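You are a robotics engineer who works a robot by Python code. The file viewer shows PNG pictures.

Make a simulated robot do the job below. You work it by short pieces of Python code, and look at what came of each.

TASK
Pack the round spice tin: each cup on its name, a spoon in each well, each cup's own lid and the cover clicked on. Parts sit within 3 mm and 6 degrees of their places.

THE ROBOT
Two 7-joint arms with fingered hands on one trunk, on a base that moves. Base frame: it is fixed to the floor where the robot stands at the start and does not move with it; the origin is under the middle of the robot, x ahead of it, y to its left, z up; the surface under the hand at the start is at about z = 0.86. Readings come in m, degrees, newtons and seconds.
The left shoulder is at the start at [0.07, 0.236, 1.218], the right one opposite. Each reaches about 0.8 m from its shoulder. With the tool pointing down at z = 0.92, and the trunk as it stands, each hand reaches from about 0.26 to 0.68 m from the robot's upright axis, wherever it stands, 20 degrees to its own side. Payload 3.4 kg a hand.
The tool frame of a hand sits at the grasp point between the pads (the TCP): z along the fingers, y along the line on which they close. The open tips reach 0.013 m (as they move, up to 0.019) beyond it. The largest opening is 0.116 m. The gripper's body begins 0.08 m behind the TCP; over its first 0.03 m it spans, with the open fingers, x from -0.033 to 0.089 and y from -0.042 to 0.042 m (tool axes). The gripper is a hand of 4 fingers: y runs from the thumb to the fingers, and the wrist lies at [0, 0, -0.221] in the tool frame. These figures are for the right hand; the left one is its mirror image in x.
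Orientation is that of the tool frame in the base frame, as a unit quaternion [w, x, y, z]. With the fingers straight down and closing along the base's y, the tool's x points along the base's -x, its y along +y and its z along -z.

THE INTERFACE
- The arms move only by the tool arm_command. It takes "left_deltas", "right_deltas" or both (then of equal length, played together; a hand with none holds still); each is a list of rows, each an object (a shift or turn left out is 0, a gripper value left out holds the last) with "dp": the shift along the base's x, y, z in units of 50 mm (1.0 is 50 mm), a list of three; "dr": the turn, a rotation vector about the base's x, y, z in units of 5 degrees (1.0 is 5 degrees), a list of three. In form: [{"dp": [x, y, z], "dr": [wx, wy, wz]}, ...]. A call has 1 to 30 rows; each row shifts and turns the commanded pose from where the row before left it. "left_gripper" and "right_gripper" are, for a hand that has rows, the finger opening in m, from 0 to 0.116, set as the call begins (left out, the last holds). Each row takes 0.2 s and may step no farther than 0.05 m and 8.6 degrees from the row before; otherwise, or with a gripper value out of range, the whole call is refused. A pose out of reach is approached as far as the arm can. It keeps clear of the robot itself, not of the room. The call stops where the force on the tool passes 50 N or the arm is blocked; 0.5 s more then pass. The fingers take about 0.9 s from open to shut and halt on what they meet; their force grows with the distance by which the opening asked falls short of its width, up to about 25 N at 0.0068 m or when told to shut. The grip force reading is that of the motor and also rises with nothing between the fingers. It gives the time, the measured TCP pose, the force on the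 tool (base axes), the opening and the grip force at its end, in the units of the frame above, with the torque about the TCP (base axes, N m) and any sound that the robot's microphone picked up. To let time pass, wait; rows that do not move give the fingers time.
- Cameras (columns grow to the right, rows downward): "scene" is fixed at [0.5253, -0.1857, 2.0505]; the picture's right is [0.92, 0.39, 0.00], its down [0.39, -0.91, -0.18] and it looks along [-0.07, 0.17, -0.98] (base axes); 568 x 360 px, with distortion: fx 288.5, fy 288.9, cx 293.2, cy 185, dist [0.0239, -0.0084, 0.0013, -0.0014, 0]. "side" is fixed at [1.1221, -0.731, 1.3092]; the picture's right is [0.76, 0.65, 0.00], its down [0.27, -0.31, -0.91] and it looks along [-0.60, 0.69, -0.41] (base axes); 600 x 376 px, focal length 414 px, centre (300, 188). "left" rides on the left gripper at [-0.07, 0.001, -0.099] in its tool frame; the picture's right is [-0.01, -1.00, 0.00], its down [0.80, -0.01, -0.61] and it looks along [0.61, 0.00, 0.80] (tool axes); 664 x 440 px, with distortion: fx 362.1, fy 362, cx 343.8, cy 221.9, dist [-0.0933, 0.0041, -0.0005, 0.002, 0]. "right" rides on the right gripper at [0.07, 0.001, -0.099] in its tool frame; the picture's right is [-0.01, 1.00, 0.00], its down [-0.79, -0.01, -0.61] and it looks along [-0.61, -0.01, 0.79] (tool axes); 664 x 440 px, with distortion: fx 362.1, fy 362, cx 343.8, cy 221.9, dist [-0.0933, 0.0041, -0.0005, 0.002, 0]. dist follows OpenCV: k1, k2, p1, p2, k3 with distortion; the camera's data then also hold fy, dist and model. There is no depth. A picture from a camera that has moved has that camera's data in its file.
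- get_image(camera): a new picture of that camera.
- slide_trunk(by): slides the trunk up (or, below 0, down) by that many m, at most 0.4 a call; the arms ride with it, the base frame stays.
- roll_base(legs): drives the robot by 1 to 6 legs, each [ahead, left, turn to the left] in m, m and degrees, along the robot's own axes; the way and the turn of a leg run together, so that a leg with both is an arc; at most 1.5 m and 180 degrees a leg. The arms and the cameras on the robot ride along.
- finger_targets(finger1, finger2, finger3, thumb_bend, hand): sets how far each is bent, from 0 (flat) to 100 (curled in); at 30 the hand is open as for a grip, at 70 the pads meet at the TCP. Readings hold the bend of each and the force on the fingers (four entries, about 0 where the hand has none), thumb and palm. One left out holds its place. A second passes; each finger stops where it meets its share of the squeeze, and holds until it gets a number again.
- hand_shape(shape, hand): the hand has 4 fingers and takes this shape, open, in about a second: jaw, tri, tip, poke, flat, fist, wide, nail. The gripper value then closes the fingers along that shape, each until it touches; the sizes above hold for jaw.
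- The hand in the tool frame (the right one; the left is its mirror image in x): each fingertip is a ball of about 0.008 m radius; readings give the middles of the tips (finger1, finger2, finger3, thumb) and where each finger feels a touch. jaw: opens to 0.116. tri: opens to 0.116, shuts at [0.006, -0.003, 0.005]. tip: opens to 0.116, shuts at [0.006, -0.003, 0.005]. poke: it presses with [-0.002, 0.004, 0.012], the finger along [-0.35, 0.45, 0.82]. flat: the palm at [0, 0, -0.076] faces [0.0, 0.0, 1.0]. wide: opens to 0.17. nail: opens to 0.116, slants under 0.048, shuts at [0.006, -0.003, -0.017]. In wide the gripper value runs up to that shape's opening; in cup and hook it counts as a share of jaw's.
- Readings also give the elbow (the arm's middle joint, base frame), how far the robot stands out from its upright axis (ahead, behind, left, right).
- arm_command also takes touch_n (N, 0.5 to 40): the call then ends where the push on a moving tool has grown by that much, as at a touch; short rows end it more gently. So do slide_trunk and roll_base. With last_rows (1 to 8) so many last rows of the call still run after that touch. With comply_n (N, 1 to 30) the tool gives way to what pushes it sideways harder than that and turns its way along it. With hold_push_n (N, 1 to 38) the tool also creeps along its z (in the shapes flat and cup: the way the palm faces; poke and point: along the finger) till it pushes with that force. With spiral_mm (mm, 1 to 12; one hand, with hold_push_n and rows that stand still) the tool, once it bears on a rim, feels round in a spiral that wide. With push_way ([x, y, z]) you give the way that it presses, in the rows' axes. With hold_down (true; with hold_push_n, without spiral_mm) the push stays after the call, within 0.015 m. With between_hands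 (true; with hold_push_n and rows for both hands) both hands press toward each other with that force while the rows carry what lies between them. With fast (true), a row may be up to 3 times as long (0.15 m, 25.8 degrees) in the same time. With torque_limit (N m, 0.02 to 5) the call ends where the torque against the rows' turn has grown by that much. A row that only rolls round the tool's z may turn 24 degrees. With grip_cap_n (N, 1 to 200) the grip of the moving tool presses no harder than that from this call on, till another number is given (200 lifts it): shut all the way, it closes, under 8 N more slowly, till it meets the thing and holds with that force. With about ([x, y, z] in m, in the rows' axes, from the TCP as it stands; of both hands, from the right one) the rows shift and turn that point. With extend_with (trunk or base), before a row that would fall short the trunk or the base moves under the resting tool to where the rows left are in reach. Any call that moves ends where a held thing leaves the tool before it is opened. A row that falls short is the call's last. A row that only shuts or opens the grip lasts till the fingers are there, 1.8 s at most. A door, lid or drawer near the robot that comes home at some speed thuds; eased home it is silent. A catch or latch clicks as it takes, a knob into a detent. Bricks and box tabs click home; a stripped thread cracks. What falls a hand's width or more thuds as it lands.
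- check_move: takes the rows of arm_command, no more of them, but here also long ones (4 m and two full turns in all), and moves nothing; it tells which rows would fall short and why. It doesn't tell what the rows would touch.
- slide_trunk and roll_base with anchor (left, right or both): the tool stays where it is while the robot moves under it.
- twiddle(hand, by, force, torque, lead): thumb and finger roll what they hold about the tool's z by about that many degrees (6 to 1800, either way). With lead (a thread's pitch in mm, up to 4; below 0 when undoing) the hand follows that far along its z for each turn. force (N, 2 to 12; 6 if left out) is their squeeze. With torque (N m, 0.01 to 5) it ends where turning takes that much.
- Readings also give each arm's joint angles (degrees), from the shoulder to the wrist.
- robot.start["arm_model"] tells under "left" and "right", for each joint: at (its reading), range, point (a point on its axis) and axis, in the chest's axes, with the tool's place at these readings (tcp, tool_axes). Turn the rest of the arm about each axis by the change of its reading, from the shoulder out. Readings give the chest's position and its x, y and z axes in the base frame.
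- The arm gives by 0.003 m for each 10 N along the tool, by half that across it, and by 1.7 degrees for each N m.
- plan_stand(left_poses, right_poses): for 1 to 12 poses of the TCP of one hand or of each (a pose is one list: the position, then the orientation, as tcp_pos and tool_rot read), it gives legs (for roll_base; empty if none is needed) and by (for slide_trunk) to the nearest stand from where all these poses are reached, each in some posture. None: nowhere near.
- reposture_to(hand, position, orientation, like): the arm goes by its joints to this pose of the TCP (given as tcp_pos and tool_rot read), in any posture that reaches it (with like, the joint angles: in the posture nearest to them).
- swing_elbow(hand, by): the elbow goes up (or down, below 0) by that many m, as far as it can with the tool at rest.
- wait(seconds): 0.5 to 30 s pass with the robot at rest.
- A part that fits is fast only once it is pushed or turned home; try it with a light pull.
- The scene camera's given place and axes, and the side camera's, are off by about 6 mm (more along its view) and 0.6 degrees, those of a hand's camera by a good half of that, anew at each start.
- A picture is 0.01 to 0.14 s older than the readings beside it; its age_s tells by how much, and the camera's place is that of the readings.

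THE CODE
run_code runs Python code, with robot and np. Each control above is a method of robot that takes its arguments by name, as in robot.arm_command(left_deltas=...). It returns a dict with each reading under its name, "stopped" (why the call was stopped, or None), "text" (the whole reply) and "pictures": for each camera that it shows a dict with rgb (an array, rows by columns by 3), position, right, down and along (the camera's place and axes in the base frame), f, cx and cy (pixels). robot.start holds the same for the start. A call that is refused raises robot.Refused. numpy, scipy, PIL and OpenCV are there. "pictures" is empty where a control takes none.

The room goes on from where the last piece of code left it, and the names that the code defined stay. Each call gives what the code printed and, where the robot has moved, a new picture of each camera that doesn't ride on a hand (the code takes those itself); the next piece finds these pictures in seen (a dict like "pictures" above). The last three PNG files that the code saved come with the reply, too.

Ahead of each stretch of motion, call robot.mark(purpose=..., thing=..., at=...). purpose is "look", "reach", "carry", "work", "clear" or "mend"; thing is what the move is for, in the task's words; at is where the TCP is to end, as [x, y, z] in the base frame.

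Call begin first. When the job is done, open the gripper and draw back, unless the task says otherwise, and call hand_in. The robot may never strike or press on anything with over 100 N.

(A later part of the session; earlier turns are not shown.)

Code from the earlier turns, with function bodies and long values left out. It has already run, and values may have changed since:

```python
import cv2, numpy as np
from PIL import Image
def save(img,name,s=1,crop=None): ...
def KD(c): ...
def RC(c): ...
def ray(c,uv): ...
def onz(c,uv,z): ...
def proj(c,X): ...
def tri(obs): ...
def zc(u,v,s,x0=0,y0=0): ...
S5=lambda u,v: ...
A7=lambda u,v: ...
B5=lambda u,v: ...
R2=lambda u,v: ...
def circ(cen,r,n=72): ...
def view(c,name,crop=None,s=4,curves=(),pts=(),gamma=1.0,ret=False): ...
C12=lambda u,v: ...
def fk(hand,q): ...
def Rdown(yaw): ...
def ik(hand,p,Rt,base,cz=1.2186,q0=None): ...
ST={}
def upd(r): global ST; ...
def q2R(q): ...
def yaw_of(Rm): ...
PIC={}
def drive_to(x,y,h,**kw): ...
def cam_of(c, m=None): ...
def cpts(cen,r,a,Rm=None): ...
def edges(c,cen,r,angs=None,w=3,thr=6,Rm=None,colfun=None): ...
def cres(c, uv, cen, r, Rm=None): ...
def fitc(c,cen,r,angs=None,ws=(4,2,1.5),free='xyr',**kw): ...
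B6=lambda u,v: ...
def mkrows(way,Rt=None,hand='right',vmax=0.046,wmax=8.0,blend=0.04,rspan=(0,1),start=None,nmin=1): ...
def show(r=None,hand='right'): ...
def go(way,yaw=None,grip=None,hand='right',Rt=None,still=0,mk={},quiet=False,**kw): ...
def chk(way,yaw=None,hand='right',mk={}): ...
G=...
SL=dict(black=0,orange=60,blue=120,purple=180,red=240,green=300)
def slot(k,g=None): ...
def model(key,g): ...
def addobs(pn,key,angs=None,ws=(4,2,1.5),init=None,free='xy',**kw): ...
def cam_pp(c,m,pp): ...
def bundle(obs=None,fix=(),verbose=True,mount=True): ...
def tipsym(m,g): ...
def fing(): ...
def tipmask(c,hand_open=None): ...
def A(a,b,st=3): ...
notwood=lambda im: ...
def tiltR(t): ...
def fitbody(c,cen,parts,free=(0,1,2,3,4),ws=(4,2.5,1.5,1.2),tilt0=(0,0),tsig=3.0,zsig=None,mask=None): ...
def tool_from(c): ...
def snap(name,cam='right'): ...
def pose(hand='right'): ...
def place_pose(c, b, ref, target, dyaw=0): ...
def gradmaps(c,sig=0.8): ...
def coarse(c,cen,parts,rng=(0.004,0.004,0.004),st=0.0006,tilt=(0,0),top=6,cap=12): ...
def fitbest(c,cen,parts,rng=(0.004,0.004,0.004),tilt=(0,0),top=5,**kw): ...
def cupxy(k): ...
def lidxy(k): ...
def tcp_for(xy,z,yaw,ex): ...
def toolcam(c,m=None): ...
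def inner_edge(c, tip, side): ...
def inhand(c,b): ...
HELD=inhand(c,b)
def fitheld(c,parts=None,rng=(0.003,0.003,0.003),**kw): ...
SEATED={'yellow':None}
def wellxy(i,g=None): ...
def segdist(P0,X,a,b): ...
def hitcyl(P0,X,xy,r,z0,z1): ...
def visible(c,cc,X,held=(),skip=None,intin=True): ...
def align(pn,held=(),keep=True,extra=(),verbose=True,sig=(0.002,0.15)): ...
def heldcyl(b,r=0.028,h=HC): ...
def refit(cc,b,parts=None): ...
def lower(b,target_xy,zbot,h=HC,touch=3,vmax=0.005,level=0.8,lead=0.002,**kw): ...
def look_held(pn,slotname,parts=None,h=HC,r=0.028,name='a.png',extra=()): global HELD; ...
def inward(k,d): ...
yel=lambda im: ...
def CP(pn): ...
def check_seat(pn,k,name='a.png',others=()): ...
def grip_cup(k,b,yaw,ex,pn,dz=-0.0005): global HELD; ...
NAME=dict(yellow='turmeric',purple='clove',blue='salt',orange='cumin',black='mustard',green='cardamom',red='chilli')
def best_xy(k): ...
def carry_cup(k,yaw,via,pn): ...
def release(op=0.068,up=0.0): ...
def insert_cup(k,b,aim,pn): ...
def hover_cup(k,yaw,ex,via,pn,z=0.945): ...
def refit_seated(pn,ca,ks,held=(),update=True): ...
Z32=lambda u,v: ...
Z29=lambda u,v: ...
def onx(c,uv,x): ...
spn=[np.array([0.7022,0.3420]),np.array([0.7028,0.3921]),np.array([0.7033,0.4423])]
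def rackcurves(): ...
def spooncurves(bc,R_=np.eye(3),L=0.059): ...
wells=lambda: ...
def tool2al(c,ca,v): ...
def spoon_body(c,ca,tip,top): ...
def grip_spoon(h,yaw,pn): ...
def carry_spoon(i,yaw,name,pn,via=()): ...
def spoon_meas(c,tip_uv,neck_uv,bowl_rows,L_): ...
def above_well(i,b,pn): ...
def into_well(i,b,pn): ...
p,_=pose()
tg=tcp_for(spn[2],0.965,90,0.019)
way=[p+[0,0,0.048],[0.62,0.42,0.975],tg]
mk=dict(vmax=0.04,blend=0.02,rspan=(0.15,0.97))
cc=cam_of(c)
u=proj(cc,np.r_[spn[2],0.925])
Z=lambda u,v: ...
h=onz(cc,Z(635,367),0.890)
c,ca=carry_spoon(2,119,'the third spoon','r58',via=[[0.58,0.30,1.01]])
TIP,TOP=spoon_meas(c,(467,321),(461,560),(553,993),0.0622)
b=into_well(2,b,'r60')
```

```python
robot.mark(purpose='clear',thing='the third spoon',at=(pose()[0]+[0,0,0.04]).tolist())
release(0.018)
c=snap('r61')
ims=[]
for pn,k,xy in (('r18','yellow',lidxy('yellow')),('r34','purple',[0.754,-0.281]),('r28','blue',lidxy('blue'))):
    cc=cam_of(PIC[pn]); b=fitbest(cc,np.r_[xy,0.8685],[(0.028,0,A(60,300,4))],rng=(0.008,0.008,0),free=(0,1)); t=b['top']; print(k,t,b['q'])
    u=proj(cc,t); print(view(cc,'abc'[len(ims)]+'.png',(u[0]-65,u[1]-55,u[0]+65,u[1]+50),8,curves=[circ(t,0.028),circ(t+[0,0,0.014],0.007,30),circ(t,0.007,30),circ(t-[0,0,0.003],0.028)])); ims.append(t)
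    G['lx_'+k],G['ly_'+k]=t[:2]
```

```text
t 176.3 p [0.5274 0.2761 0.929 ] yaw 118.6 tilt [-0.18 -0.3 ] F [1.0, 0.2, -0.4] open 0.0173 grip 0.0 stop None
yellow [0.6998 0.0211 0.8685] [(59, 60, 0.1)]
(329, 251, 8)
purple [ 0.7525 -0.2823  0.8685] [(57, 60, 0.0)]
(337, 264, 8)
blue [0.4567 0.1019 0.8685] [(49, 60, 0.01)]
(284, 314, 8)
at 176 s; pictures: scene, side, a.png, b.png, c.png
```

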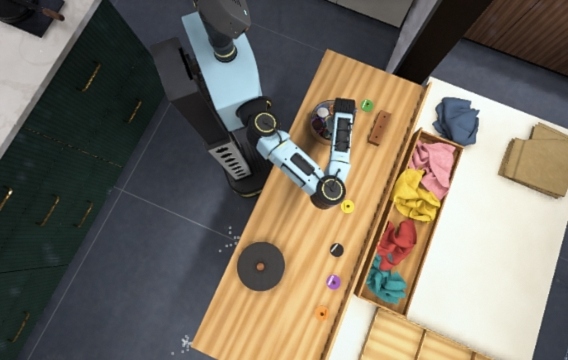

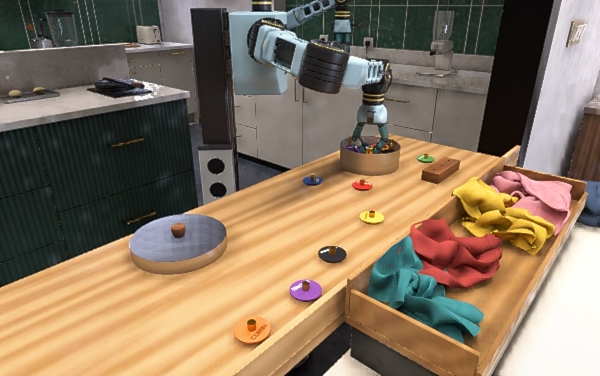

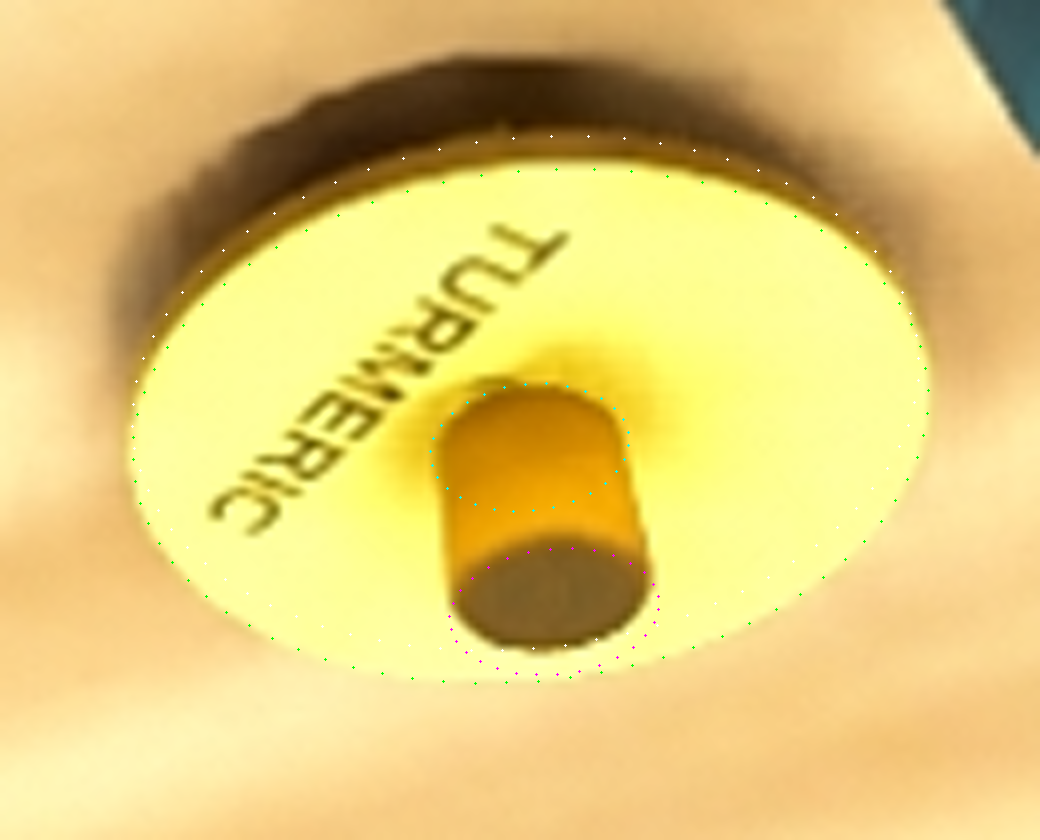

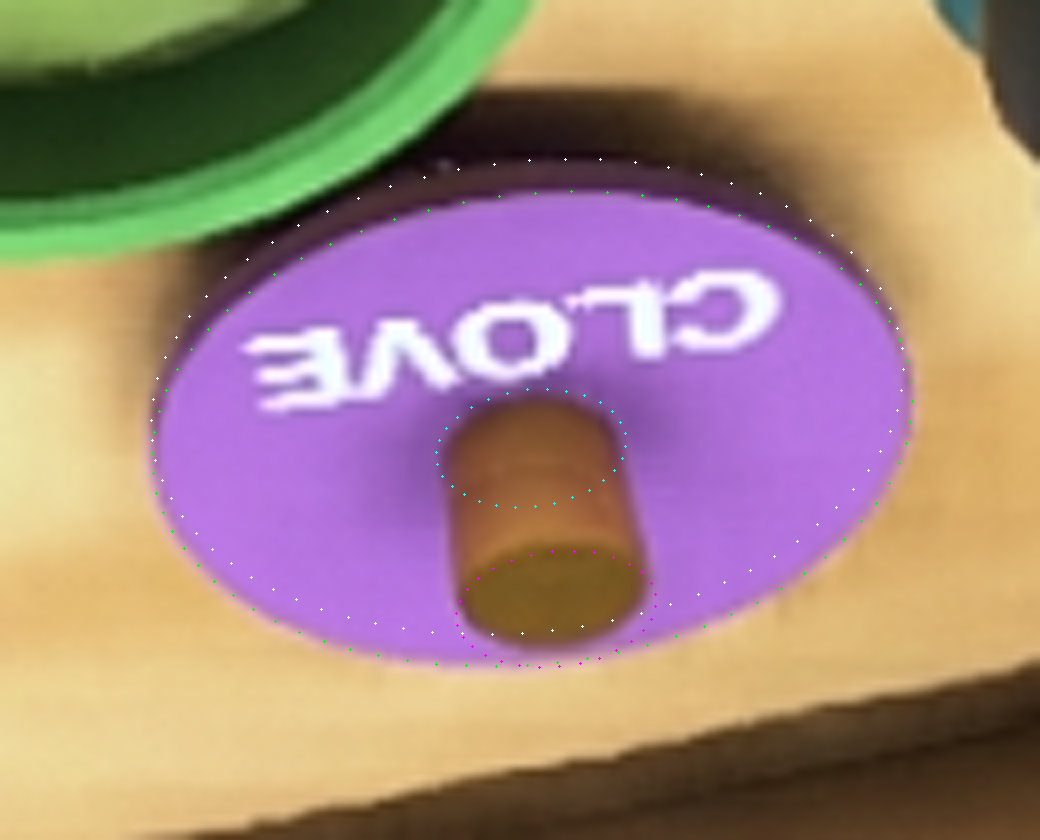

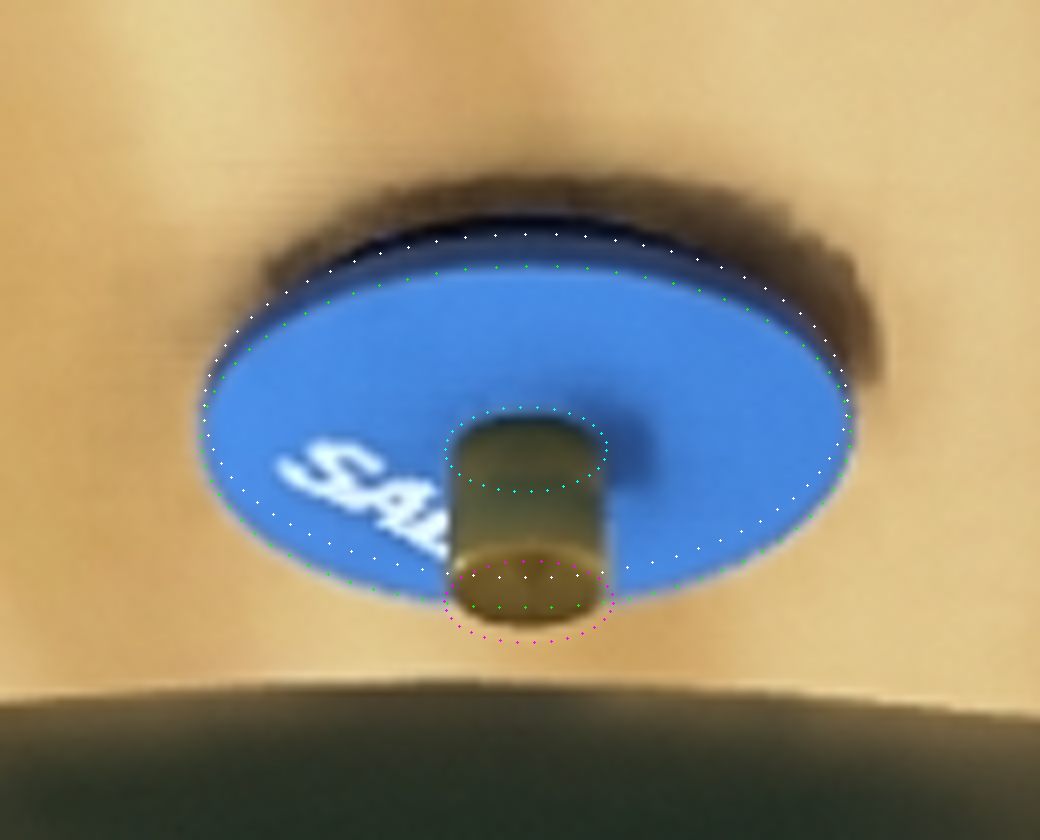

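```python
for pn,pts_ in (('r45',[(650,290),(563,335),(378,425),(290,800),(755,288),(820,333),(1027,410),(1075,800)]),('r43',[(552,288),(478,335),(293,440),(290,800)])):
    tc=toolcam(PIC[pn]); X=onx(tc,[R2(*u) for u in pts_],0.019); print(pn,(X[:,1:]*1e3).round(1).tolist())
def finger_pts(yt):
    # centre line (y,z,r) of a finger whose tip centre is at |y|=yt
    k=(yt-0.008)/0.013
    J=np.array([[yt,0.005,0.008],[0.0185+0.0125*k,-0.0085-0.0012*k,0.0082],[0.0385+0.0075*k,-0.0265-0.004*k,0.0115],[0.030,-0.070,0.0125]])
    return np.vstack([np.linspace(J[i],J[i+1],8) for i in range(3)])
def clearance(xy,ztcp,yaw,ex,yA,yB,lids=(),me=None):
    Rm=Rdown(yaw); tcp=np.r_[xy,ztcp]-Rm@[ex,0,0]; out={}
    S=[]
    for x,yt in ((0.019,yA),(-0.019,yB)):
        f=finger_pts(yt)
        for s in(1,-1): S.append(np.c_[tcp+np.c_[np.full(len(f),x),s*f[:,0],f[:,1]]@Rm.T,f[:,2]])
    S=np.vstack(S); r=np.linalg.norm(S[:,:2]-slot('yellow'),axis=1)
    out['wall']=np.min(np.hypot(np.maximum(np.abs(r-0.0887)-0.0015,0),np.maximum(S[:,2]-G['ztin'],0))-S[:,3])
    a=np.linspace(0,2*np.pi,16); m=1
    for i in range(3):
        w=wellxy(i); u=(w-slot('yellow'))/G['rwell']; B=np.c_[w+0.008*np.cos(a)[:,None]*u,0.926+0.0125*np.sin(a)]
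        m=min(m,np.min(np.linalg.norm(S[:,None,:3]-B[None],axis=2)-S[:,3:4]-0.004))
    out['spoon']=m; m=1
    for k in lids:
        if k==me: continue
        d=np.linalg.norm(S[:,:2]-slot(k),axis=1); m=min(m,np.min(np.hypot(np.maximum(d-0.0065,0),np.maximum(S[:,2]-0.922,0))-S[:,3]))
    out['knob']=m; return out
ALL=['yellow']+list(SL)
for k in ALL:
    row=[]
    for yaw in range(-180,180,15):
        a=clearance(slot(k),0.9215,yaw,0.019,0.021,0.021,ALL,k); b_=clearance(slot(k),0.9215,yaw,0.019,0.0135,0.006,ALL,k)
        row.append('%d:%.0f'%(yaw,1e3*min(min(a.values()),min(b_.values()))))
    print(k,'%.0f'%(np.degrees(G['ta'])+SL.get(k,0)),' '.join(row))
```

```text
r45 [[-4.8, 7.0], [-17.1, -7.8], [-37.4, -30.0], [-28.7, -77.5], [12.4, 7.4], [20.7, -7.9], [44.2, -28.0], [29.3, -77.9]]
r43 [[-21.1, 8.3], [-29.9, -7.4], [-47.3, -32.9], [-28.7, -77.5]]
yellow 29 -180:-2 -165:0 -150:6 -135:-0 -120:-2 -105:0 -90:6 -75:-0 -60:-2 -45:0 -30:6 -15:-0 0:-2 15:0 30:6 45:-0 60:-2 75:0 90:6 105:-0 120:-2 135:0 150:6 165:-0
black 29 -180:-3 -165:-10 -150:-10 -135:-2 -120:-2 -105:-2 -90:-5 -75:-8 -60:-8 -45:-8 -30:-8 -15:-7 0:-8 15:-10 30:-10 45:-5 60:-8 75:-11 90:-8 105:-9 120:-9 135:-11 150:-5 165:-2
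orange 89 -180:-8 -165:-8 -150:-5 -135:-2 -120:-2 -105:-3 -90:-11 -75:-10 -60:-2 -45:-2 -30:-5 -15:-11 0:-9 15:-9 30:-8 45:-11 60:-8 75:-5 90:-11 105:-10 120:-8 135:-7 150:-8 165:-8
blue 149 -180:-8 -165:-11 -150:-8 -135:-9 -120:-9 -105:-11 -90:-5 -75:-2 -60:-3 -45:-10 -30:-10 -15:-2 0:-2 15:-2 30:-5 45:-8 60:-8 75:-8 90:-8 105:-7 120:-8 135:-10 150:-10 165:-5
purple 209 -180:-8 -165:-5 -150:-11 -135:-10 -120:-8 -105:-7 -90:-8 -75:-8 -60:-8 -45:-8 -30:-5 -15:-2 0:-2 15:-3 30:-11 45:-10 60:-2 75:-2 90:-5 105:-11 120:-9 135:-9 150:-8 165:-11
red 269 -180:-8 -165:-8 -150:-8 -135:-7 -120:-8 -105:-10 -90:-10 -75:-5 -60:-8 -45:-11 -30:-8 -15:-9 0:-9 15:-11 30:-5 45:-2 60:-3 75:-10 90:-10 105:-2 120:-2 135:-2 150:-5 165:-8
green 329 -180:-2 -165:-2 -150:-5 -135:-11 -120:-9 -105:-9 -90:-8 -75:-11 -60:-8 -45:-5 -30:-11 -15:-10 0:-8 15:-7 30:-8 45:-8 60:-8 75:-8 90:-5 105:-2 120:-2 135:-3 150:-11 165:-10
at 176 s; pictures: none, as the robot has not moved
```

```python
def finger_pts(yt):
    k=(yt-0.0085)/0.0126
    J=np.array([[yt,0.005,0.008],[0.0189+0.011*k,-0.0078,0.008],[0.0408+0.0065*k,-0.029-0.004*k,0.0105],[0.029,-0.0775,0.0125]])
    return np.vstack([np.linspace(J[i],J[i+1],8) for i in range(3)])
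k='green'; out=np.degrees(G['ta'])+SL[k]
for rel in range(90,271,7):
    yaw=out+rel
    a=clearance(slot(k),0.9215,yaw,0.019,0.0172,0.0172,ALL,k); b_=clearance(slot(k),0.9215,yaw,0.019,0.0130,0.006,ALL,k)
    print(rel,'closed',{n:round(v*1e3,1) for n,v in b_.items()}.__repr__().replace('np.float64',''),'open',{n:round(v*1e3,1) for n,v in a.items()}.__repr__().replace('np.float64',''))
```

```text
90 closed {'wall': (-3.7), 'spoon': (24.1), 'knob': (4.7)} open {'wall': (-8.0), 'spoon': (23.7), 'knob': (-0.8)}
97 closed {'wall': (-1.9), 'spoon': (23.4), 'knob': (3.5)} open {'wall': (-7.8), 'spoon': (24.8), 'knob': (0.6)}
104 closed {'wall': (-1.5), 'spoon': (21.8), 'knob': (3.4)} open {'wall': (-5.5), 'spoon': (22.8), 'knob': (2.9)}
111 closed {'wall': (-1.0), 'spoon': (20.0), 'knob': (4.4)} open {'wall': (-3.2), 'spoon': (20.7), 'knob': (6.1)}
118 closed {'wall': (-0.4), 'spoon': (18.0), 'knob': (5.5)} open {'wall': (-2.4), 'spoon': (18.4), 'knob': (10.3)}
125 closed {'wall': (0.5), 'spoon': (15.8), 'knob': (4.9)} open {'wall': (-1.6), 'spoon': (16.0), 'knob': (7.9)}
132 closed {'wall': (1.7), 'spoon': (13.4), 'knob': (3.9)} open {'wall': (-0.6), 'spoon': (13.4), 'knob': (4.2)}
139 closed {'wall': (2.8), 'spoon': (10.5), 'knob': (3.3)} open {'wall': (0.8), 'spoon': (10.5), 'knob': (1.1)}
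146 closed {'wall': (4.3), 'spoon': (7.4), 'knob': (3.9)} open {'wall': (2.5), 'spoon': (7.3), 'knob': (-0.7)}
153 closed {'wall': (6.1), 'spoon': (4.4), 'knob': (4.1)} open {'wall': (4.5), 'spoon': (3.9), 'knob': (-0.8)}
160 closed {'wall': (8.2), 'spoon': (1.2), 'knob': (3.3)} open {'wall': (6.6), 'spoon': (0.5), 'knob': (0.8)}
167 closed {'wall': (10.4), 'spoon': (-2.1), 'knob': (3.8)} open {'wall': (9.0), 'spoon': (-2.8), 'knob': (3.7)}
174 closed {'wall': (13.0), 'spoon': (-5.0), 'knob': (4.8)} open {'wall': (11.8), 'spoon': (-6.4), 'knob': (7.3)}
181 closed {'wall': (15.0), 'spoon': (-7.4), 'knob': (5.7)} open {'wall': (14.0), 'spoon': (-8.8), 'knob': (10.4)}
188 closed {'wall': (12.2), 'spoon': (-8.3), 'knob': (4.5)} open {'wall': (11.0), 'spoon': (-9.9), 'knob': (6.2)}
195 closed {'wall': (9.8), 'spoon': (-7.6), 'knob': (3.5)} open {'wall': (8.3), 'spoon': (-8.6), 'knob': (2.8)}
202 closed {'wall': (7.6), 'spoon': (-4.7), 'knob': (3.4)} open {'wall': (5.9), 'spoon': (-5.4), 'knob': (0.1)}
209 closed {'wall': (5.6), 'spoon': (-1.4), 'knob': (4.5)} open {'wall': (3.9), 'spoon': (-1.8), 'knob': (-0.8)}
216 closed {'wall': (3.9), 'spoon': (2.5), 'knob': (3.6)} open {'wall': (2.0), 'spoon': (2.3), 'knob': (-0.4)}
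223 closed {'wall': (2.5), 'spoon': (3.5), 'knob': (3.4)} open {'wall': (0.4), 'spoon': (3.6), 'knob': (1.9)}
230 closed {'wall': (1.3), 'spoon': (0.3), 'knob': (4.2)} open {'wall': (-0.9), 'spoon': (0.7), 'knob': (5.3)}
237 closed {'wall': (0.2), 'spoon': (-2.5), 'knob': (5.2)} open {'wall': (-1.8), 'spoon': (-1.8), 'knob': (9.1)}
244 closed {'wall': (-0.6), 'spoon': (-5.7), 'knob': (5.1)} open {'wall': (-2.6), 'spoon': (-5.1), 'knob': (9.0)}
251 closed {'wall': (-1.2), 'spoon': (-8.6), 'knob': (4.0)} open {'wall': (-3.5), 'spoon': (-8.0), 'knob': (5.1)}
258 closed {'wall': (-1.6), 'spoon': (-10.0), 'knob': (3.4)} open {'wall': (-6.3), 'spoon': (-10.7), 'knob': (2.3)}
265 closed {'wall': (-2.5), 'spoon': (-9.4), 'knob': (3.8)} open {'wall': (-8.0), 'spoon': (-10.0), 'knob': (0.0)}
at 176 s; pictures: none, as the robot has not moved
```

```python
LID=[(0.028,0,A(-180,180,3)),(0.028,-0.003,A(-60,60,4),None,1.2),(0.0065,0.013,A(-180,180,12),None,2)]
def fmask(c,cc,z):
    def m(e):
        X=onz(cc,e,z).reshape(-1,3); P0=np.array(cc['position']); ok=np.ones(len(X),bool); off=P0-np.array(cam_of(c)['position'])
        for t in c['tips']:
            f=finger_pts(abs(t[1])); s=np.sign(t[1]); W=c['tcp']+off+np.c_[np.full(len(f),t[0]),s*f[:,0],f[:,1]]@c['Rt'].T
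            d=X-P0; d/=np.linalg.norm(d,axis=1,keepdims=True)
            dist=np.linalg.norm(np.cross((W-P0)[None],d[:,None]),axis=2)
            ok&=(dist>f[:,2][None]+0.0003).all(1)
        return ok
    return m
def fitlid(c,cc,cen,rng=(0.003,0.003,0.002),tilt=(0,0),**kw):
    return fitbest(cc,cen,LID,rng=rng,tilt=tilt,mask=fmask(c,cc,cen[2]),**kw)
def hover_lid(k,yaw,via,pn,z=0.922):
    p,_=pose(); tg=tcp_for(lidxy(k),z,yaw,0.019)
    robot.mark(purpose='reach',thing='the %s lid'%NAME[k],at=[tg[0],tg[1],0.882])
    way=([[p[0],p[1],0.975]] if p[2]<0.96 else [])+via+[tg]; mk=dict(rspan=(0.15,0.95),blend=0.03,vmax=0.042)
    rows=mkrows(way,Rdown(yaw),**mk); t=robot.check_move(right_deltas=rows[:30])['text']
    if not t.startswith('every row'): print(t); raise RuntimeError('reach')
    go(way,yaw,mk=mk); print(ST['right_joint angles'])
    c=snap(pn); cc=cam_of(c)
    b=fitlid(c,cc,np.r_[lidxy(k),0.8685],rng=(0.008,0.008,0.0012),top=8); print(b['top'],np.degrees(b['tilt']).round(1),b['q'],'%.2f'%b['frac'])
    view(cc,'a.png',(170,0,520,230),3,curves=b['cv']); return b
b=hover_lid('green',121,[[0.595,0.46,0.975]],'r62')
```

```text
t 178.7 p [0.6091 0.4916 0.9196] yaw 121.0 tilt [-0.34  0.33] F [0.6, 0.1, 0.3] open 0.0172 grip 0.1 stop None
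   >> ["right joints allow a turn about the tool's z of: [300.0, -40.0]"]
[78.4, 26.1, -86.2, 69.5, 80.9, -84.6, -123.1]
[0.6164 0.4738 0.869 ] [ 0.3 -1. ] [(94, 120, 0.03), (17, 30, -0.65), (20, 30, 0.29)] 0.73
at 179 s; pictures: scene, side, a.png
```

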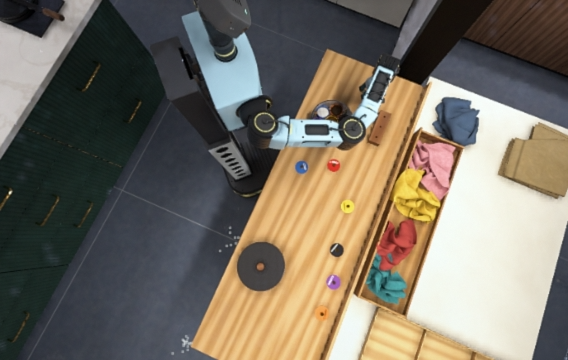

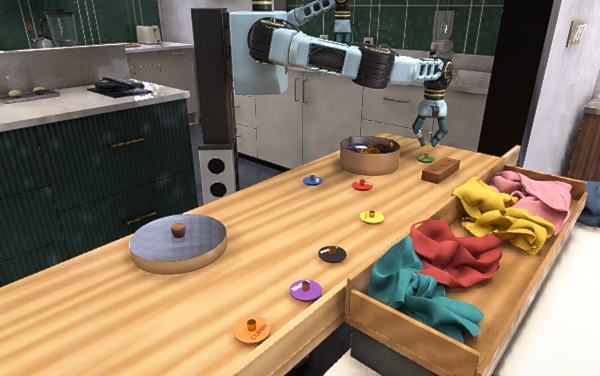

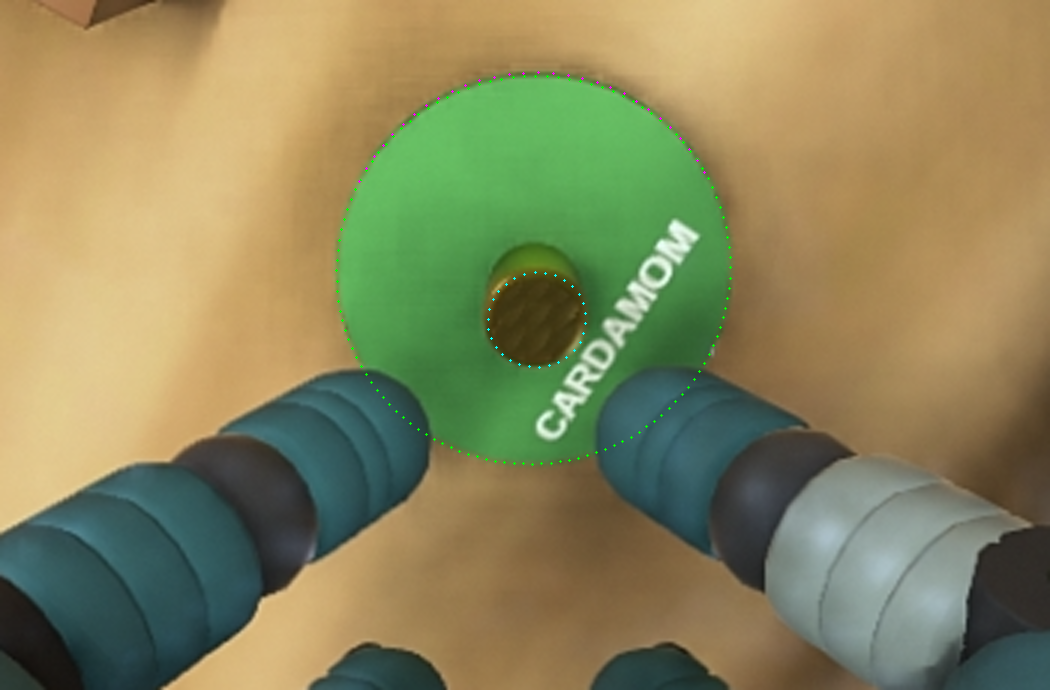

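```python
LID=[(0.028,0,A(-180,180,3)),(0.0066,0,A(-60,60,10),None,1.5),(0.0066,0.013,A(-180,180,12),None,2)]
def grip_lid(k,b,yaw,pn,dz=0.0138):
    global HELD
    assert b['frac']>0.55 and abs(b['top'][2]-0.8685)<0.004
    tg=np.r_[b['top'][:2],b['top'][2]+dz]-Rdown(yaw)@[0.019,0.0005,0]
    go([tg+[0,0,0.018],tg],yaw,grip=0.026,mk=dict(vmax=0.014,blend=0.008))
    c=snap(pn); cc=cam_of(c); b=fitlid(c,cc,b['top'],rng=(0.004,0.004,0.002),free=(0,1,2)); e=c['Rt'].T@(b['top']-c['tcp']); print('in tool',(e*1e3).round(1),b['q'])
    view(cc,'b.png',(170,0,520,260),3,curves=b['cv'])
    d=e-[0.019,0.0005,dz-0.0005]; assert b['frac']>0.45 and np.linalg.norm(d)<0.005
    d=c['Rt']@(d*0.7)
    r=upd(robot.arm_command(right_deltas=[dict(dp=(d/0.05).tolist())]+[dict(dp=[0,0,0])]*3,right_gripper=0.0,grip_cap_n=15)); show(); fing()
    c=snap(pn+'g'); cc=cam_of(c); b=fitlid(c,cc,b['top']); HELD=inhand(c,b); print('held',(HELD[0]*1e3).round(1),np.degrees(b['tilt']).round(1),b['q'])
    view(cc,'c.png',(170,0,520,260),3,curves=b['cv']); return b
b=grip_lid('green',b,121,'r63')
```

```text
t 179.6 p [0.6074 0.4905 0.8834] yaw 121.1 tilt [ 0.04 -0.16] F [-0.1, -0.5, 2.1] open 0.0253 grip 0.0 stop None
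   >> ["right joints allow a turn about the tool's z of: [300.0, -40.0]"]
in tool [19.3  0.7 15.2] [(88, 120, 0.0), (12, 12, -0.37), (14, 30, 0.26)]
t 181.0 p [0.6073 0.4905 0.8831] yaw 121.1 tilt [ 0.2  -0.11] F [-0.4, 1.0, 5.0] open 0.0048 grip 11.2 stop None
tips [[0.0184, 0.0162, 0.0042], [-0.0181, 0.008, 0.0058], [-0.0193, -0.0062, 0.005], [0.0185, -0.011, 0.0048]] bend [65.0, 70.0, 71.0, 67.0] ff [3.0, 0.0, 0.0, 0.0, 5.2, 0.0] [('right_touch', [[0.0173, 0.0144, 0.0114], None, None, [0.0194, -0.0099, 0.0111]])]
held [19.6  2.5 14.6] [-0.4 -0.5] [(86, 120, 0.02), (12, 12, -0.18), (6, 30, -0.62)]
at 181 s; pictures: scene, side, b.png, c.png
```

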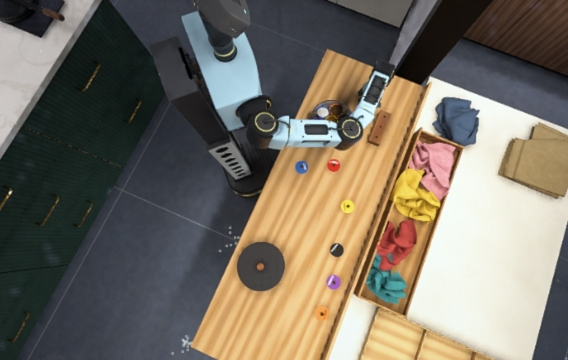

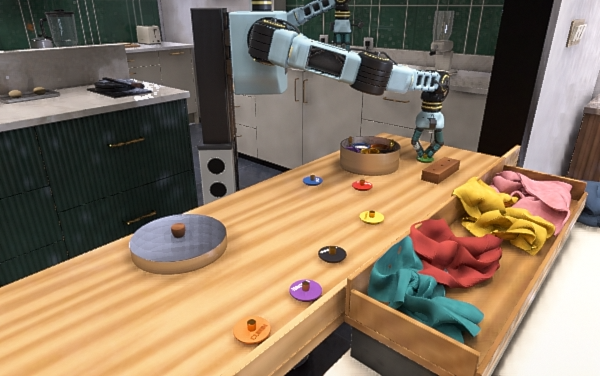

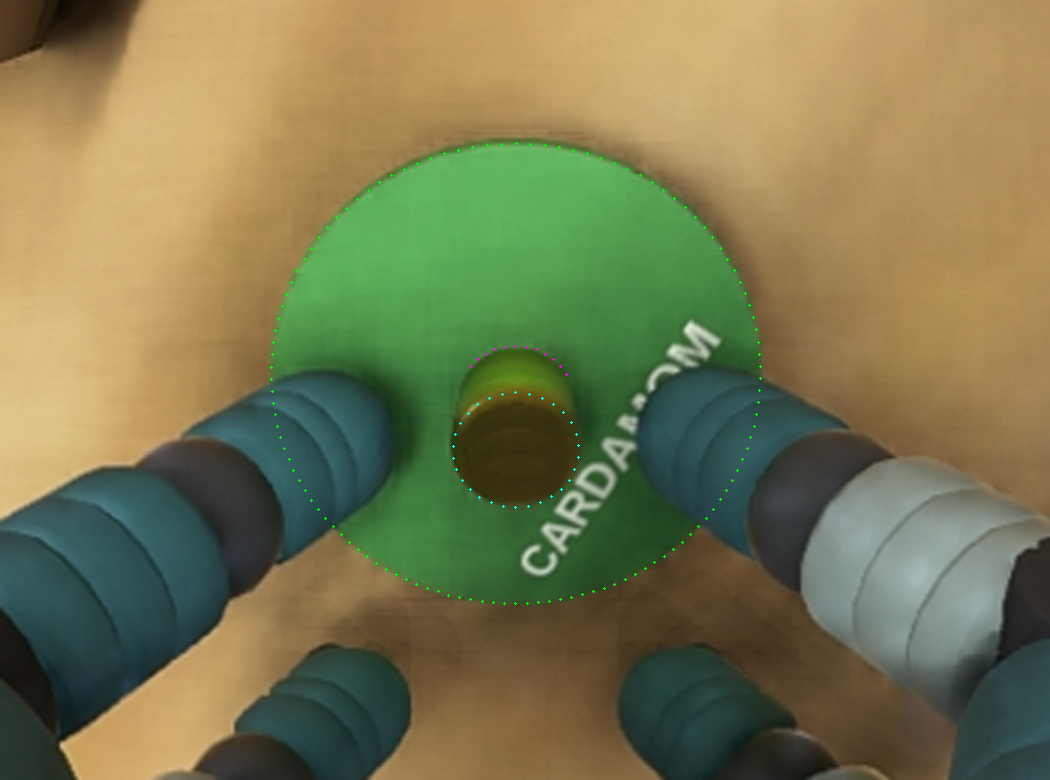

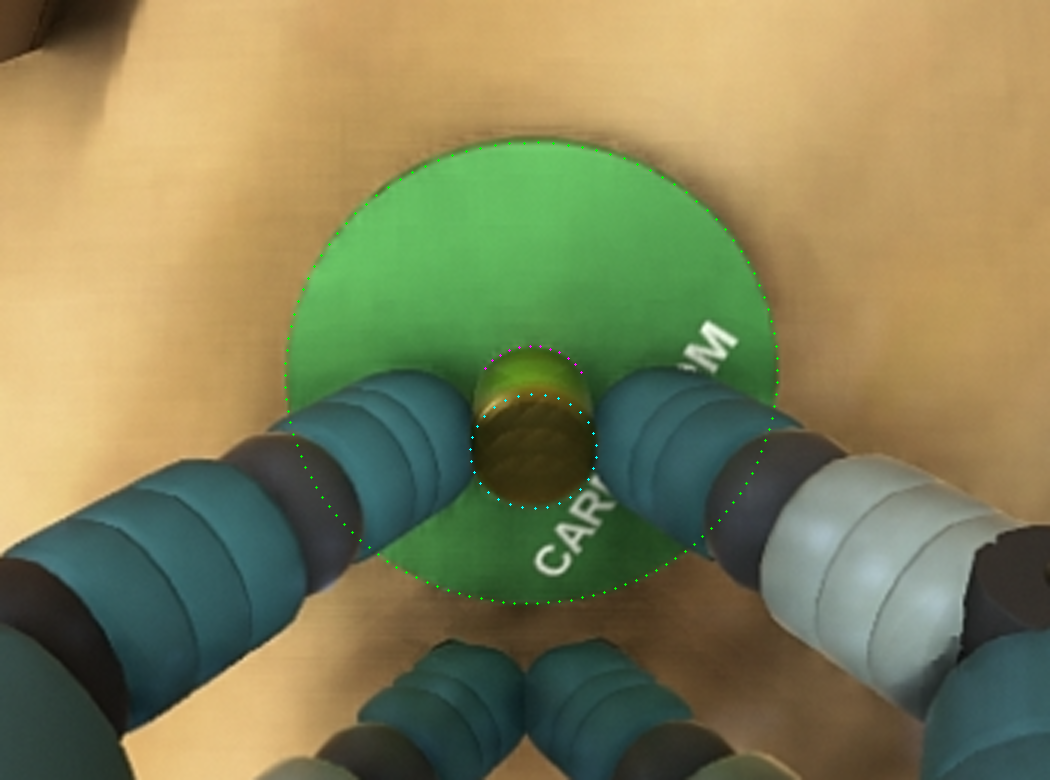

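```python
def seatxy(k): return np.array([G['sx_'+k],G['sy_'+k]])
_model=model
def model(key,g):
    if key[0]=='slid': return np.array([g['sx_'+key[1]],g['sy_'+key[1]],g['zslid']]),g['rcup']
    return _model(key,g)
G['zslid']=G['zseat']+0.003
def look_lid(pn,k,name='a.png',rng=(0.003,0.003,0.002)):
    global HELD
    c=snap(pn); Rm=c['Rt']@HELD[1]; z=Rm[:,2]
    b=fitlid(c,cam_of(c),c['tcp']+c['Rt']@HELD[0],tilt=(-z[1],z[0]),rng=rng); HELD=inhand(c,b)
    ca,E=align(pn,[(b['top'][:2],0.028,b['top'][2]-0.003,b['top'][2])],extra=[('slid',j) for j in SEATED if SEATED[j]=='lid'],keep=False)
    T,M=tool2al(c,ca,HELD[0]); Rm=M@HELD[1]; z=Rm[:,2]; tilt=np.array([-z[1],z[0]])
    b2=dict(top=T,R=tiltR(tilt),tilt=tilt,q=b['q'],frac=b['frac'])
    print('lid top',T,'tilt',np.degrees(tilt).round(1),b['q'],'err mm',((T[:2]-seatxy(k))*1e3).round(2),'over rim %.1f'%((T[2]-G['zseat'])*1e3),'in tool',(HELD[0]*1e3).round(1))
    img=view(cam_of(c),None,None,2,curves=b['cv'],ret=True)
    for kk,e in E:
        for u in e: cv2.circle(img,(int(u[0]*2+.5),int(u[1]*2+.5)),1,(255,0,0),-1)
    Image.fromarray(img).save(name); return b2,ca
def carry_lid(k,yaw,via,pn):
    p,_=pose(); xy=seatxy(k) if k=='yellow' else seatxy(k)+inward(k,0.0005)-slot(k)
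    tg=np.r_[xy,0.948]-Rdown(yaw)@HELD[0]
    robot.mark(purpose='carry',thing='the %s lid'%NAME[k],at=[tg[0],tg[1],0.923])
    way=[[p[0],p[1],0.975]]+via+[tg]; mk=dict(rspan=(0.1,0.9),blend=0.03,vmax=0.042)
    t=robot.check_move(right_deltas=mkrows(way,Rdown(yaw),**mk)[:30])['text']
    if not t.startswith('every row'): print(t); raise RuntimeError('reach')
    go(way,yaw,mk=mk); fing()
    return look_lid(pn,k)
b,ca=carry_lid('green',121,[[0.555,0.34,0.975]],'r64')
```

```text
t 183.6 p [0.5417 0.3119 0.9587] yaw 120.9 tilt [0.01 0.26] F [-0.9, -0.3, 0.3] open 0.0058 grip 7.2 stop None
   >> ["right joints allow a turn about the tool's z of: [280.0, -60.0]"]
tips [[0.0188, 0.0149, 0.0037], [-0.0187, 0.0066, 0.0038], [-0.0183, -0.0044, 0.0042], [0.0186, -0.01, 0.0041]] bend [65.0, 71.0, 72.0, 68.0] ff [6.8, 0.1, 0.0, 0.0, 7.1, 0.0] [('right_touch', [[0.0189, 0.01, 0.0042], None, None, [0.02, -0.0052, 0.0044]])]
r64 align mm [-0.52  1.61  0.68] deg [ 0.05 -0.03  0.02] [('tin', 126, 129, 0.1), ('yellow', 13, 13, 0.44), ('purple', 34, 34, -0.15), ('blue', 5, 8, -0.28), ('orange', 19, 20, 0.31), ('black', 7, 8, 0.47), ('green', 2, 11, -0.91), ('red', 65, 70, -0.27)]
lid top [0.5486 0.2931 0.9466] tilt [0.8 0.1] [(86, 120, -0.0), (1, 12, -1.0), (14, 30, 0.06)] err mm [-0.98 -1.27] over rim 40.7 in tool [20.5  2.9 14.2]
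at 184 s; pictures: scene, side, a.png
```

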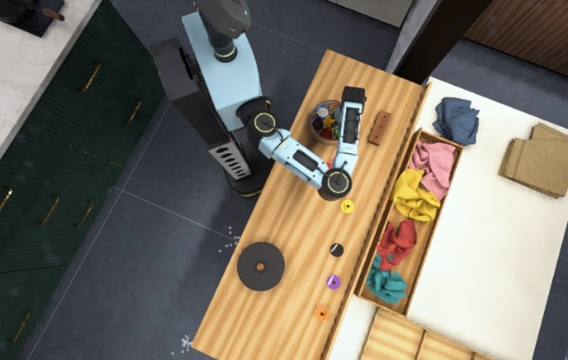

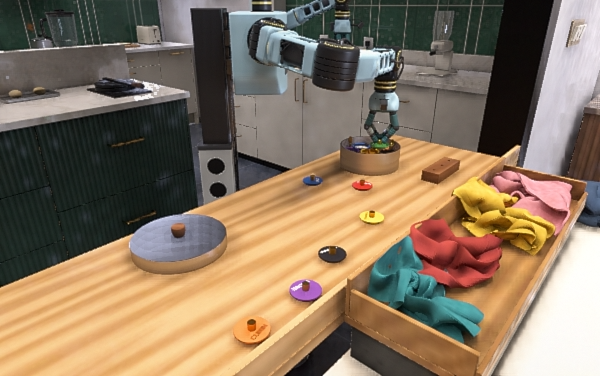

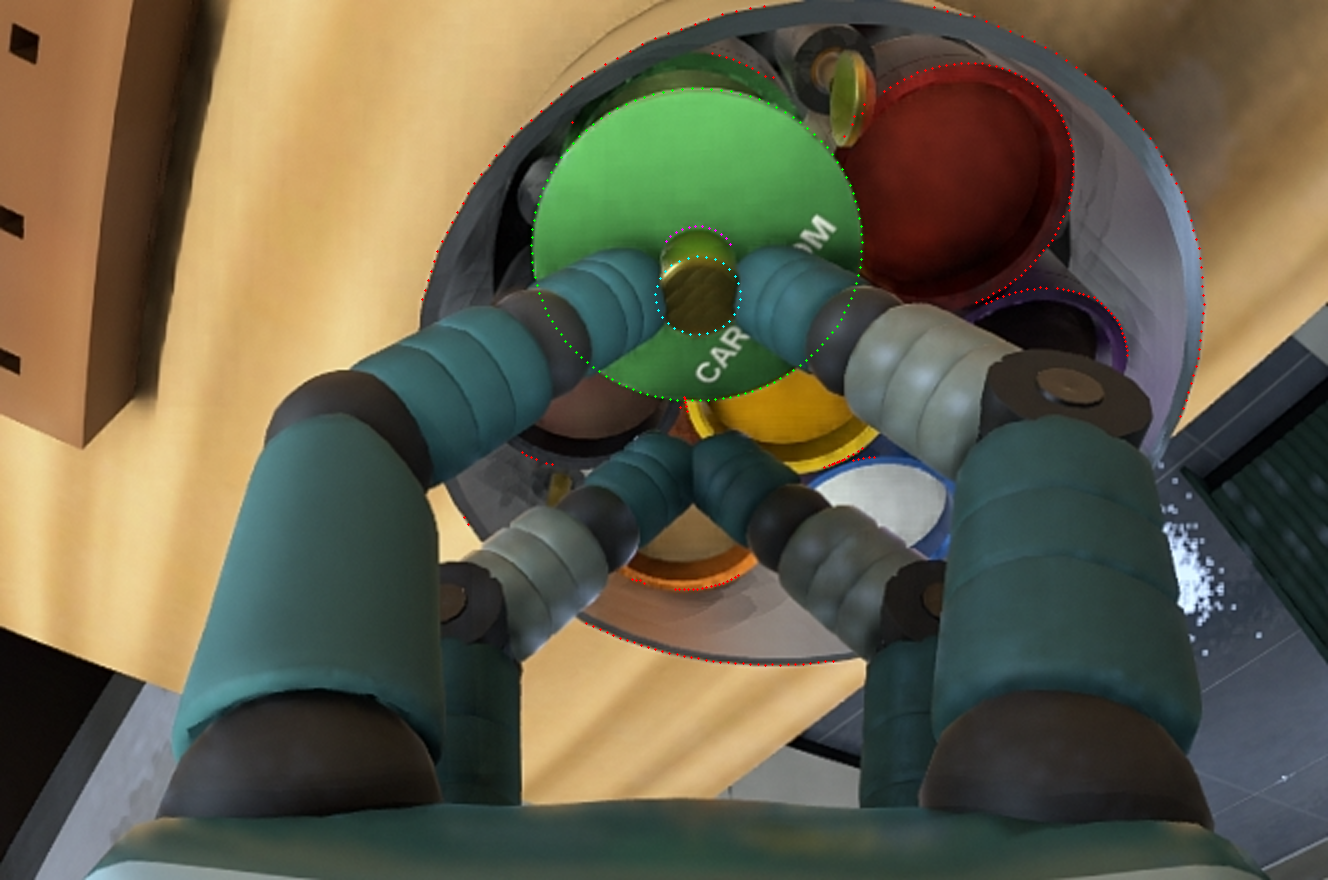

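```python
r=lower(b,seatxy('green'),G['zseat']+0.0115,h=0,touch=2.5,level=1.5,lead=0.002)
b,ca=look_lid('r65','green'); fing()
```

```text
shift [  1.    1.3 -29.2] tilt 0.8
t 185.6 p [0.5422 0.3123 0.9318] yaw 121.0 tilt [-0.04  0.16] F [0.2, -0.2, -0.4] open 0.0056 grip 6.6 stop None
   >> ["right joints allow a turn about the tool's z of: [280.0, -60.0]"]
r65 align mm [-1.11  0.61  0.74] deg [ 0.   -0.02  0.05] [('tin', 140, 144, -0.0), ('yellow', 8, 8, 0.29), ('purple', 29, 30, -0.18), ('orange', 45, 50, 0.2), ('black', 9, 9, 0.1), ('red', 57, 65, -0.36)]
lid top [0.5495 0.2949 0.9176] tilt [ 0.1 -0.7] [(76, 120, 0.02), (12, 12, -0.01), (7, 30, -0.52)] err mm [-0.12  0.47] over rim 11.7 in tool [19.9  3.1 14.5]
tips [[0.0188, 0.0149, 0.0037], [-0.0187, 0.0066, 0.0038], [-0.0183, -0.0044, 0.0042], [0.0186, -0.01, 0.0041]] bend [65.0, 70.0, 72.0, 68.0] ff [6.5, 0.0, 0.1, 0.0, 6.8, 0.0] [('right_touch', [[0.0187, 0.0096, 0.0039], None, None, [0.0197, -0.0044, 0.0041]])]
at 186 s; pictures: scene, side, a.png
```

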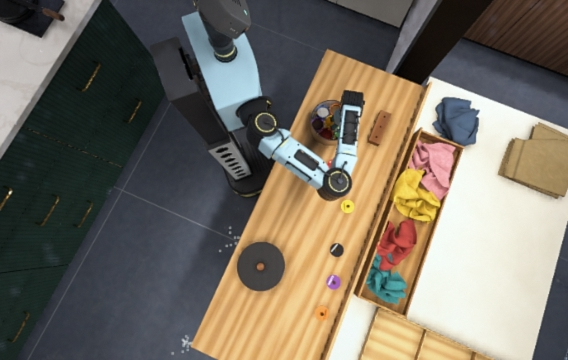

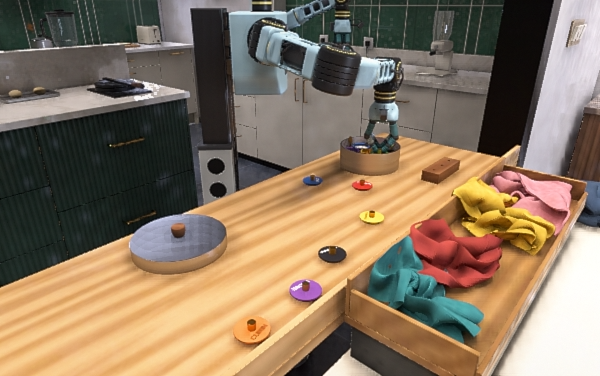

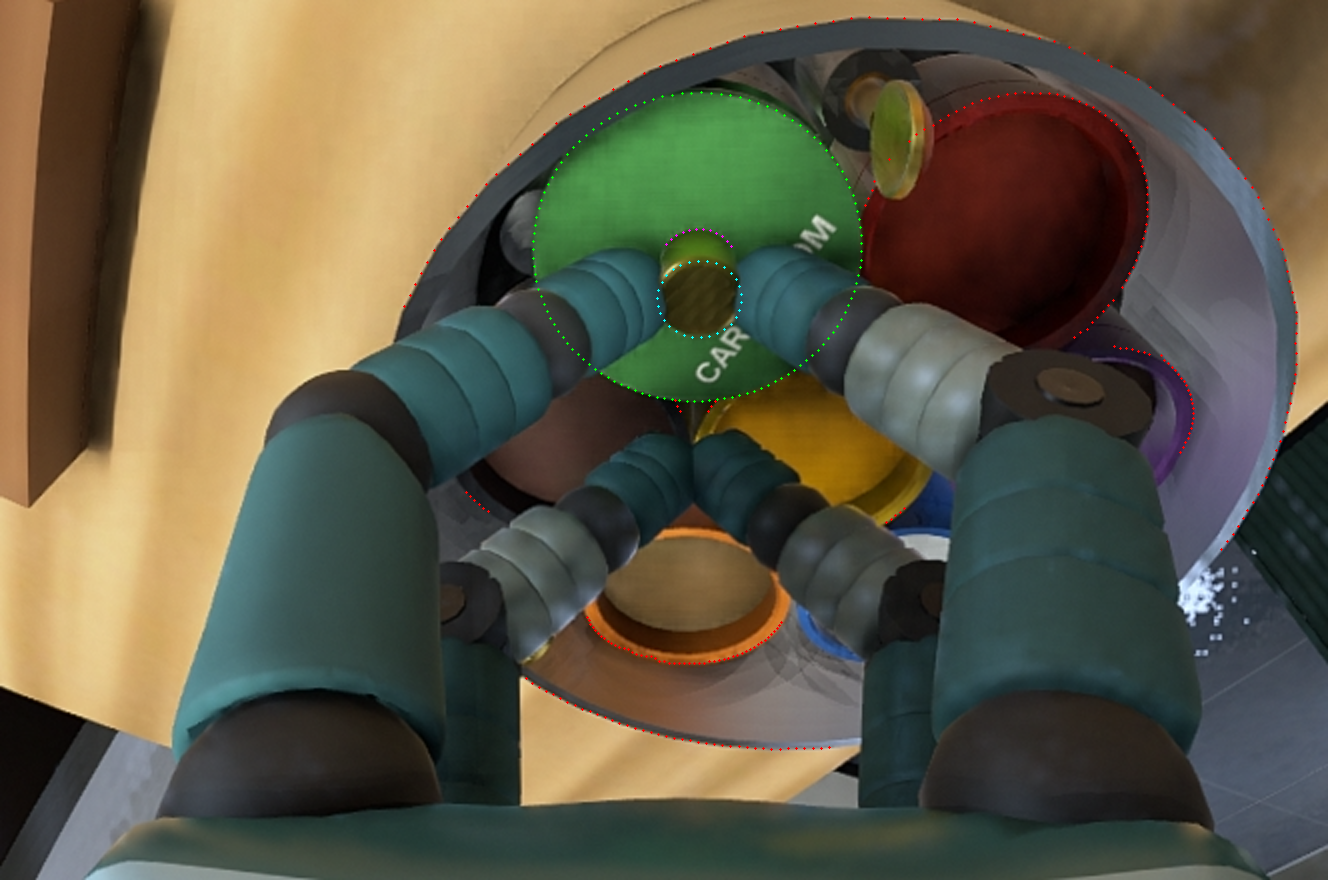

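```python
def press_lid(k,b,touch=16,extra=0.007):
    p,_=pose(); d=np.r_[seatxy(k)-b['top'][:2],0]; dz=b['top'][2]-G['zslid']+extra
    robot.mark(purpose='work',thing='the %s lid (press it home)'%NAME[k],at=(p+d-[0,0,dz-extra]).tolist())
    n=int(np.ceil((dz-0.001)/0.002))
    rows=[dict(dp=((d-[0,0,0.001])/0.05).tolist())]+[dict(dp=[0,0,-(dz-0.001)/n/0.05])]*n
    r=upd(robot.arm_command(right_deltas=rows,touch_n=touch)); show(r); print(ST['right_moment']); fing(); return r
r=press_lid('green',b)
print([k for k in r if not k.startswith(('left','right'))])
b,ca=look_lid('r66','green')
```

```text
t 188.0 p [0.5416 0.3127 0.9211] yaw 121.0 tilt [ 0.26 -0.01] F [0.8, -0.5, 13.7] open 0.0062 grip 15.2 stop None
   >> ["right joints allow a turn about the tool's z of: [280.0, -60.0]", 'heard: snap']
[-0.22, -0.11, 0.03]
tips [[0.0188, 0.0149, 0.0037], [-0.0187, 0.0066, 0.0038], [-0.0183, -0.0044, 0.0042], [0.0186, -0.0091, 0.0035]] bend [66.0, 71.0, 72.0, 68.0] ff [17.8, 0.0, 0.0, 0.0, 18.4, 0.1] [('right_touch', [[0.0193, 0.0119, 0.0077], None, None, [0.0188, -0.0073, 0.0072]])]
['stopped', 'text', 'time_s', 'trunk travel left (down, up)', 'robot x, y, heading', 'stands out', 'chest position', 'chest axes', 'heard', 'pictures']
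r66 align mm [-0.4   0.02 -0.25] deg [-0.13 -0.01 -0.  ] [('tin', 121, 128, 0.0), ('yellow', 2, 5, -0.77), ('purple', 35, 35, -0.18), ('blue', 16, 16, 0.06), ('orange', 58, 63, 0.16), ('black', 4, 8, -0.41), ('red', 57, 63, -0.38)]
lid top [0.5491 0.2951 0.9079] tilt [-0.1 -0.2] [(66, 120, 0.02), (12, 12, -0.13), (5, 30, -0.48)] err mm [-0.43  0.73] over rim 2.0 in tool [19.9  3.  14.2]
at 188 s; pictures: scene, side, a.png
```

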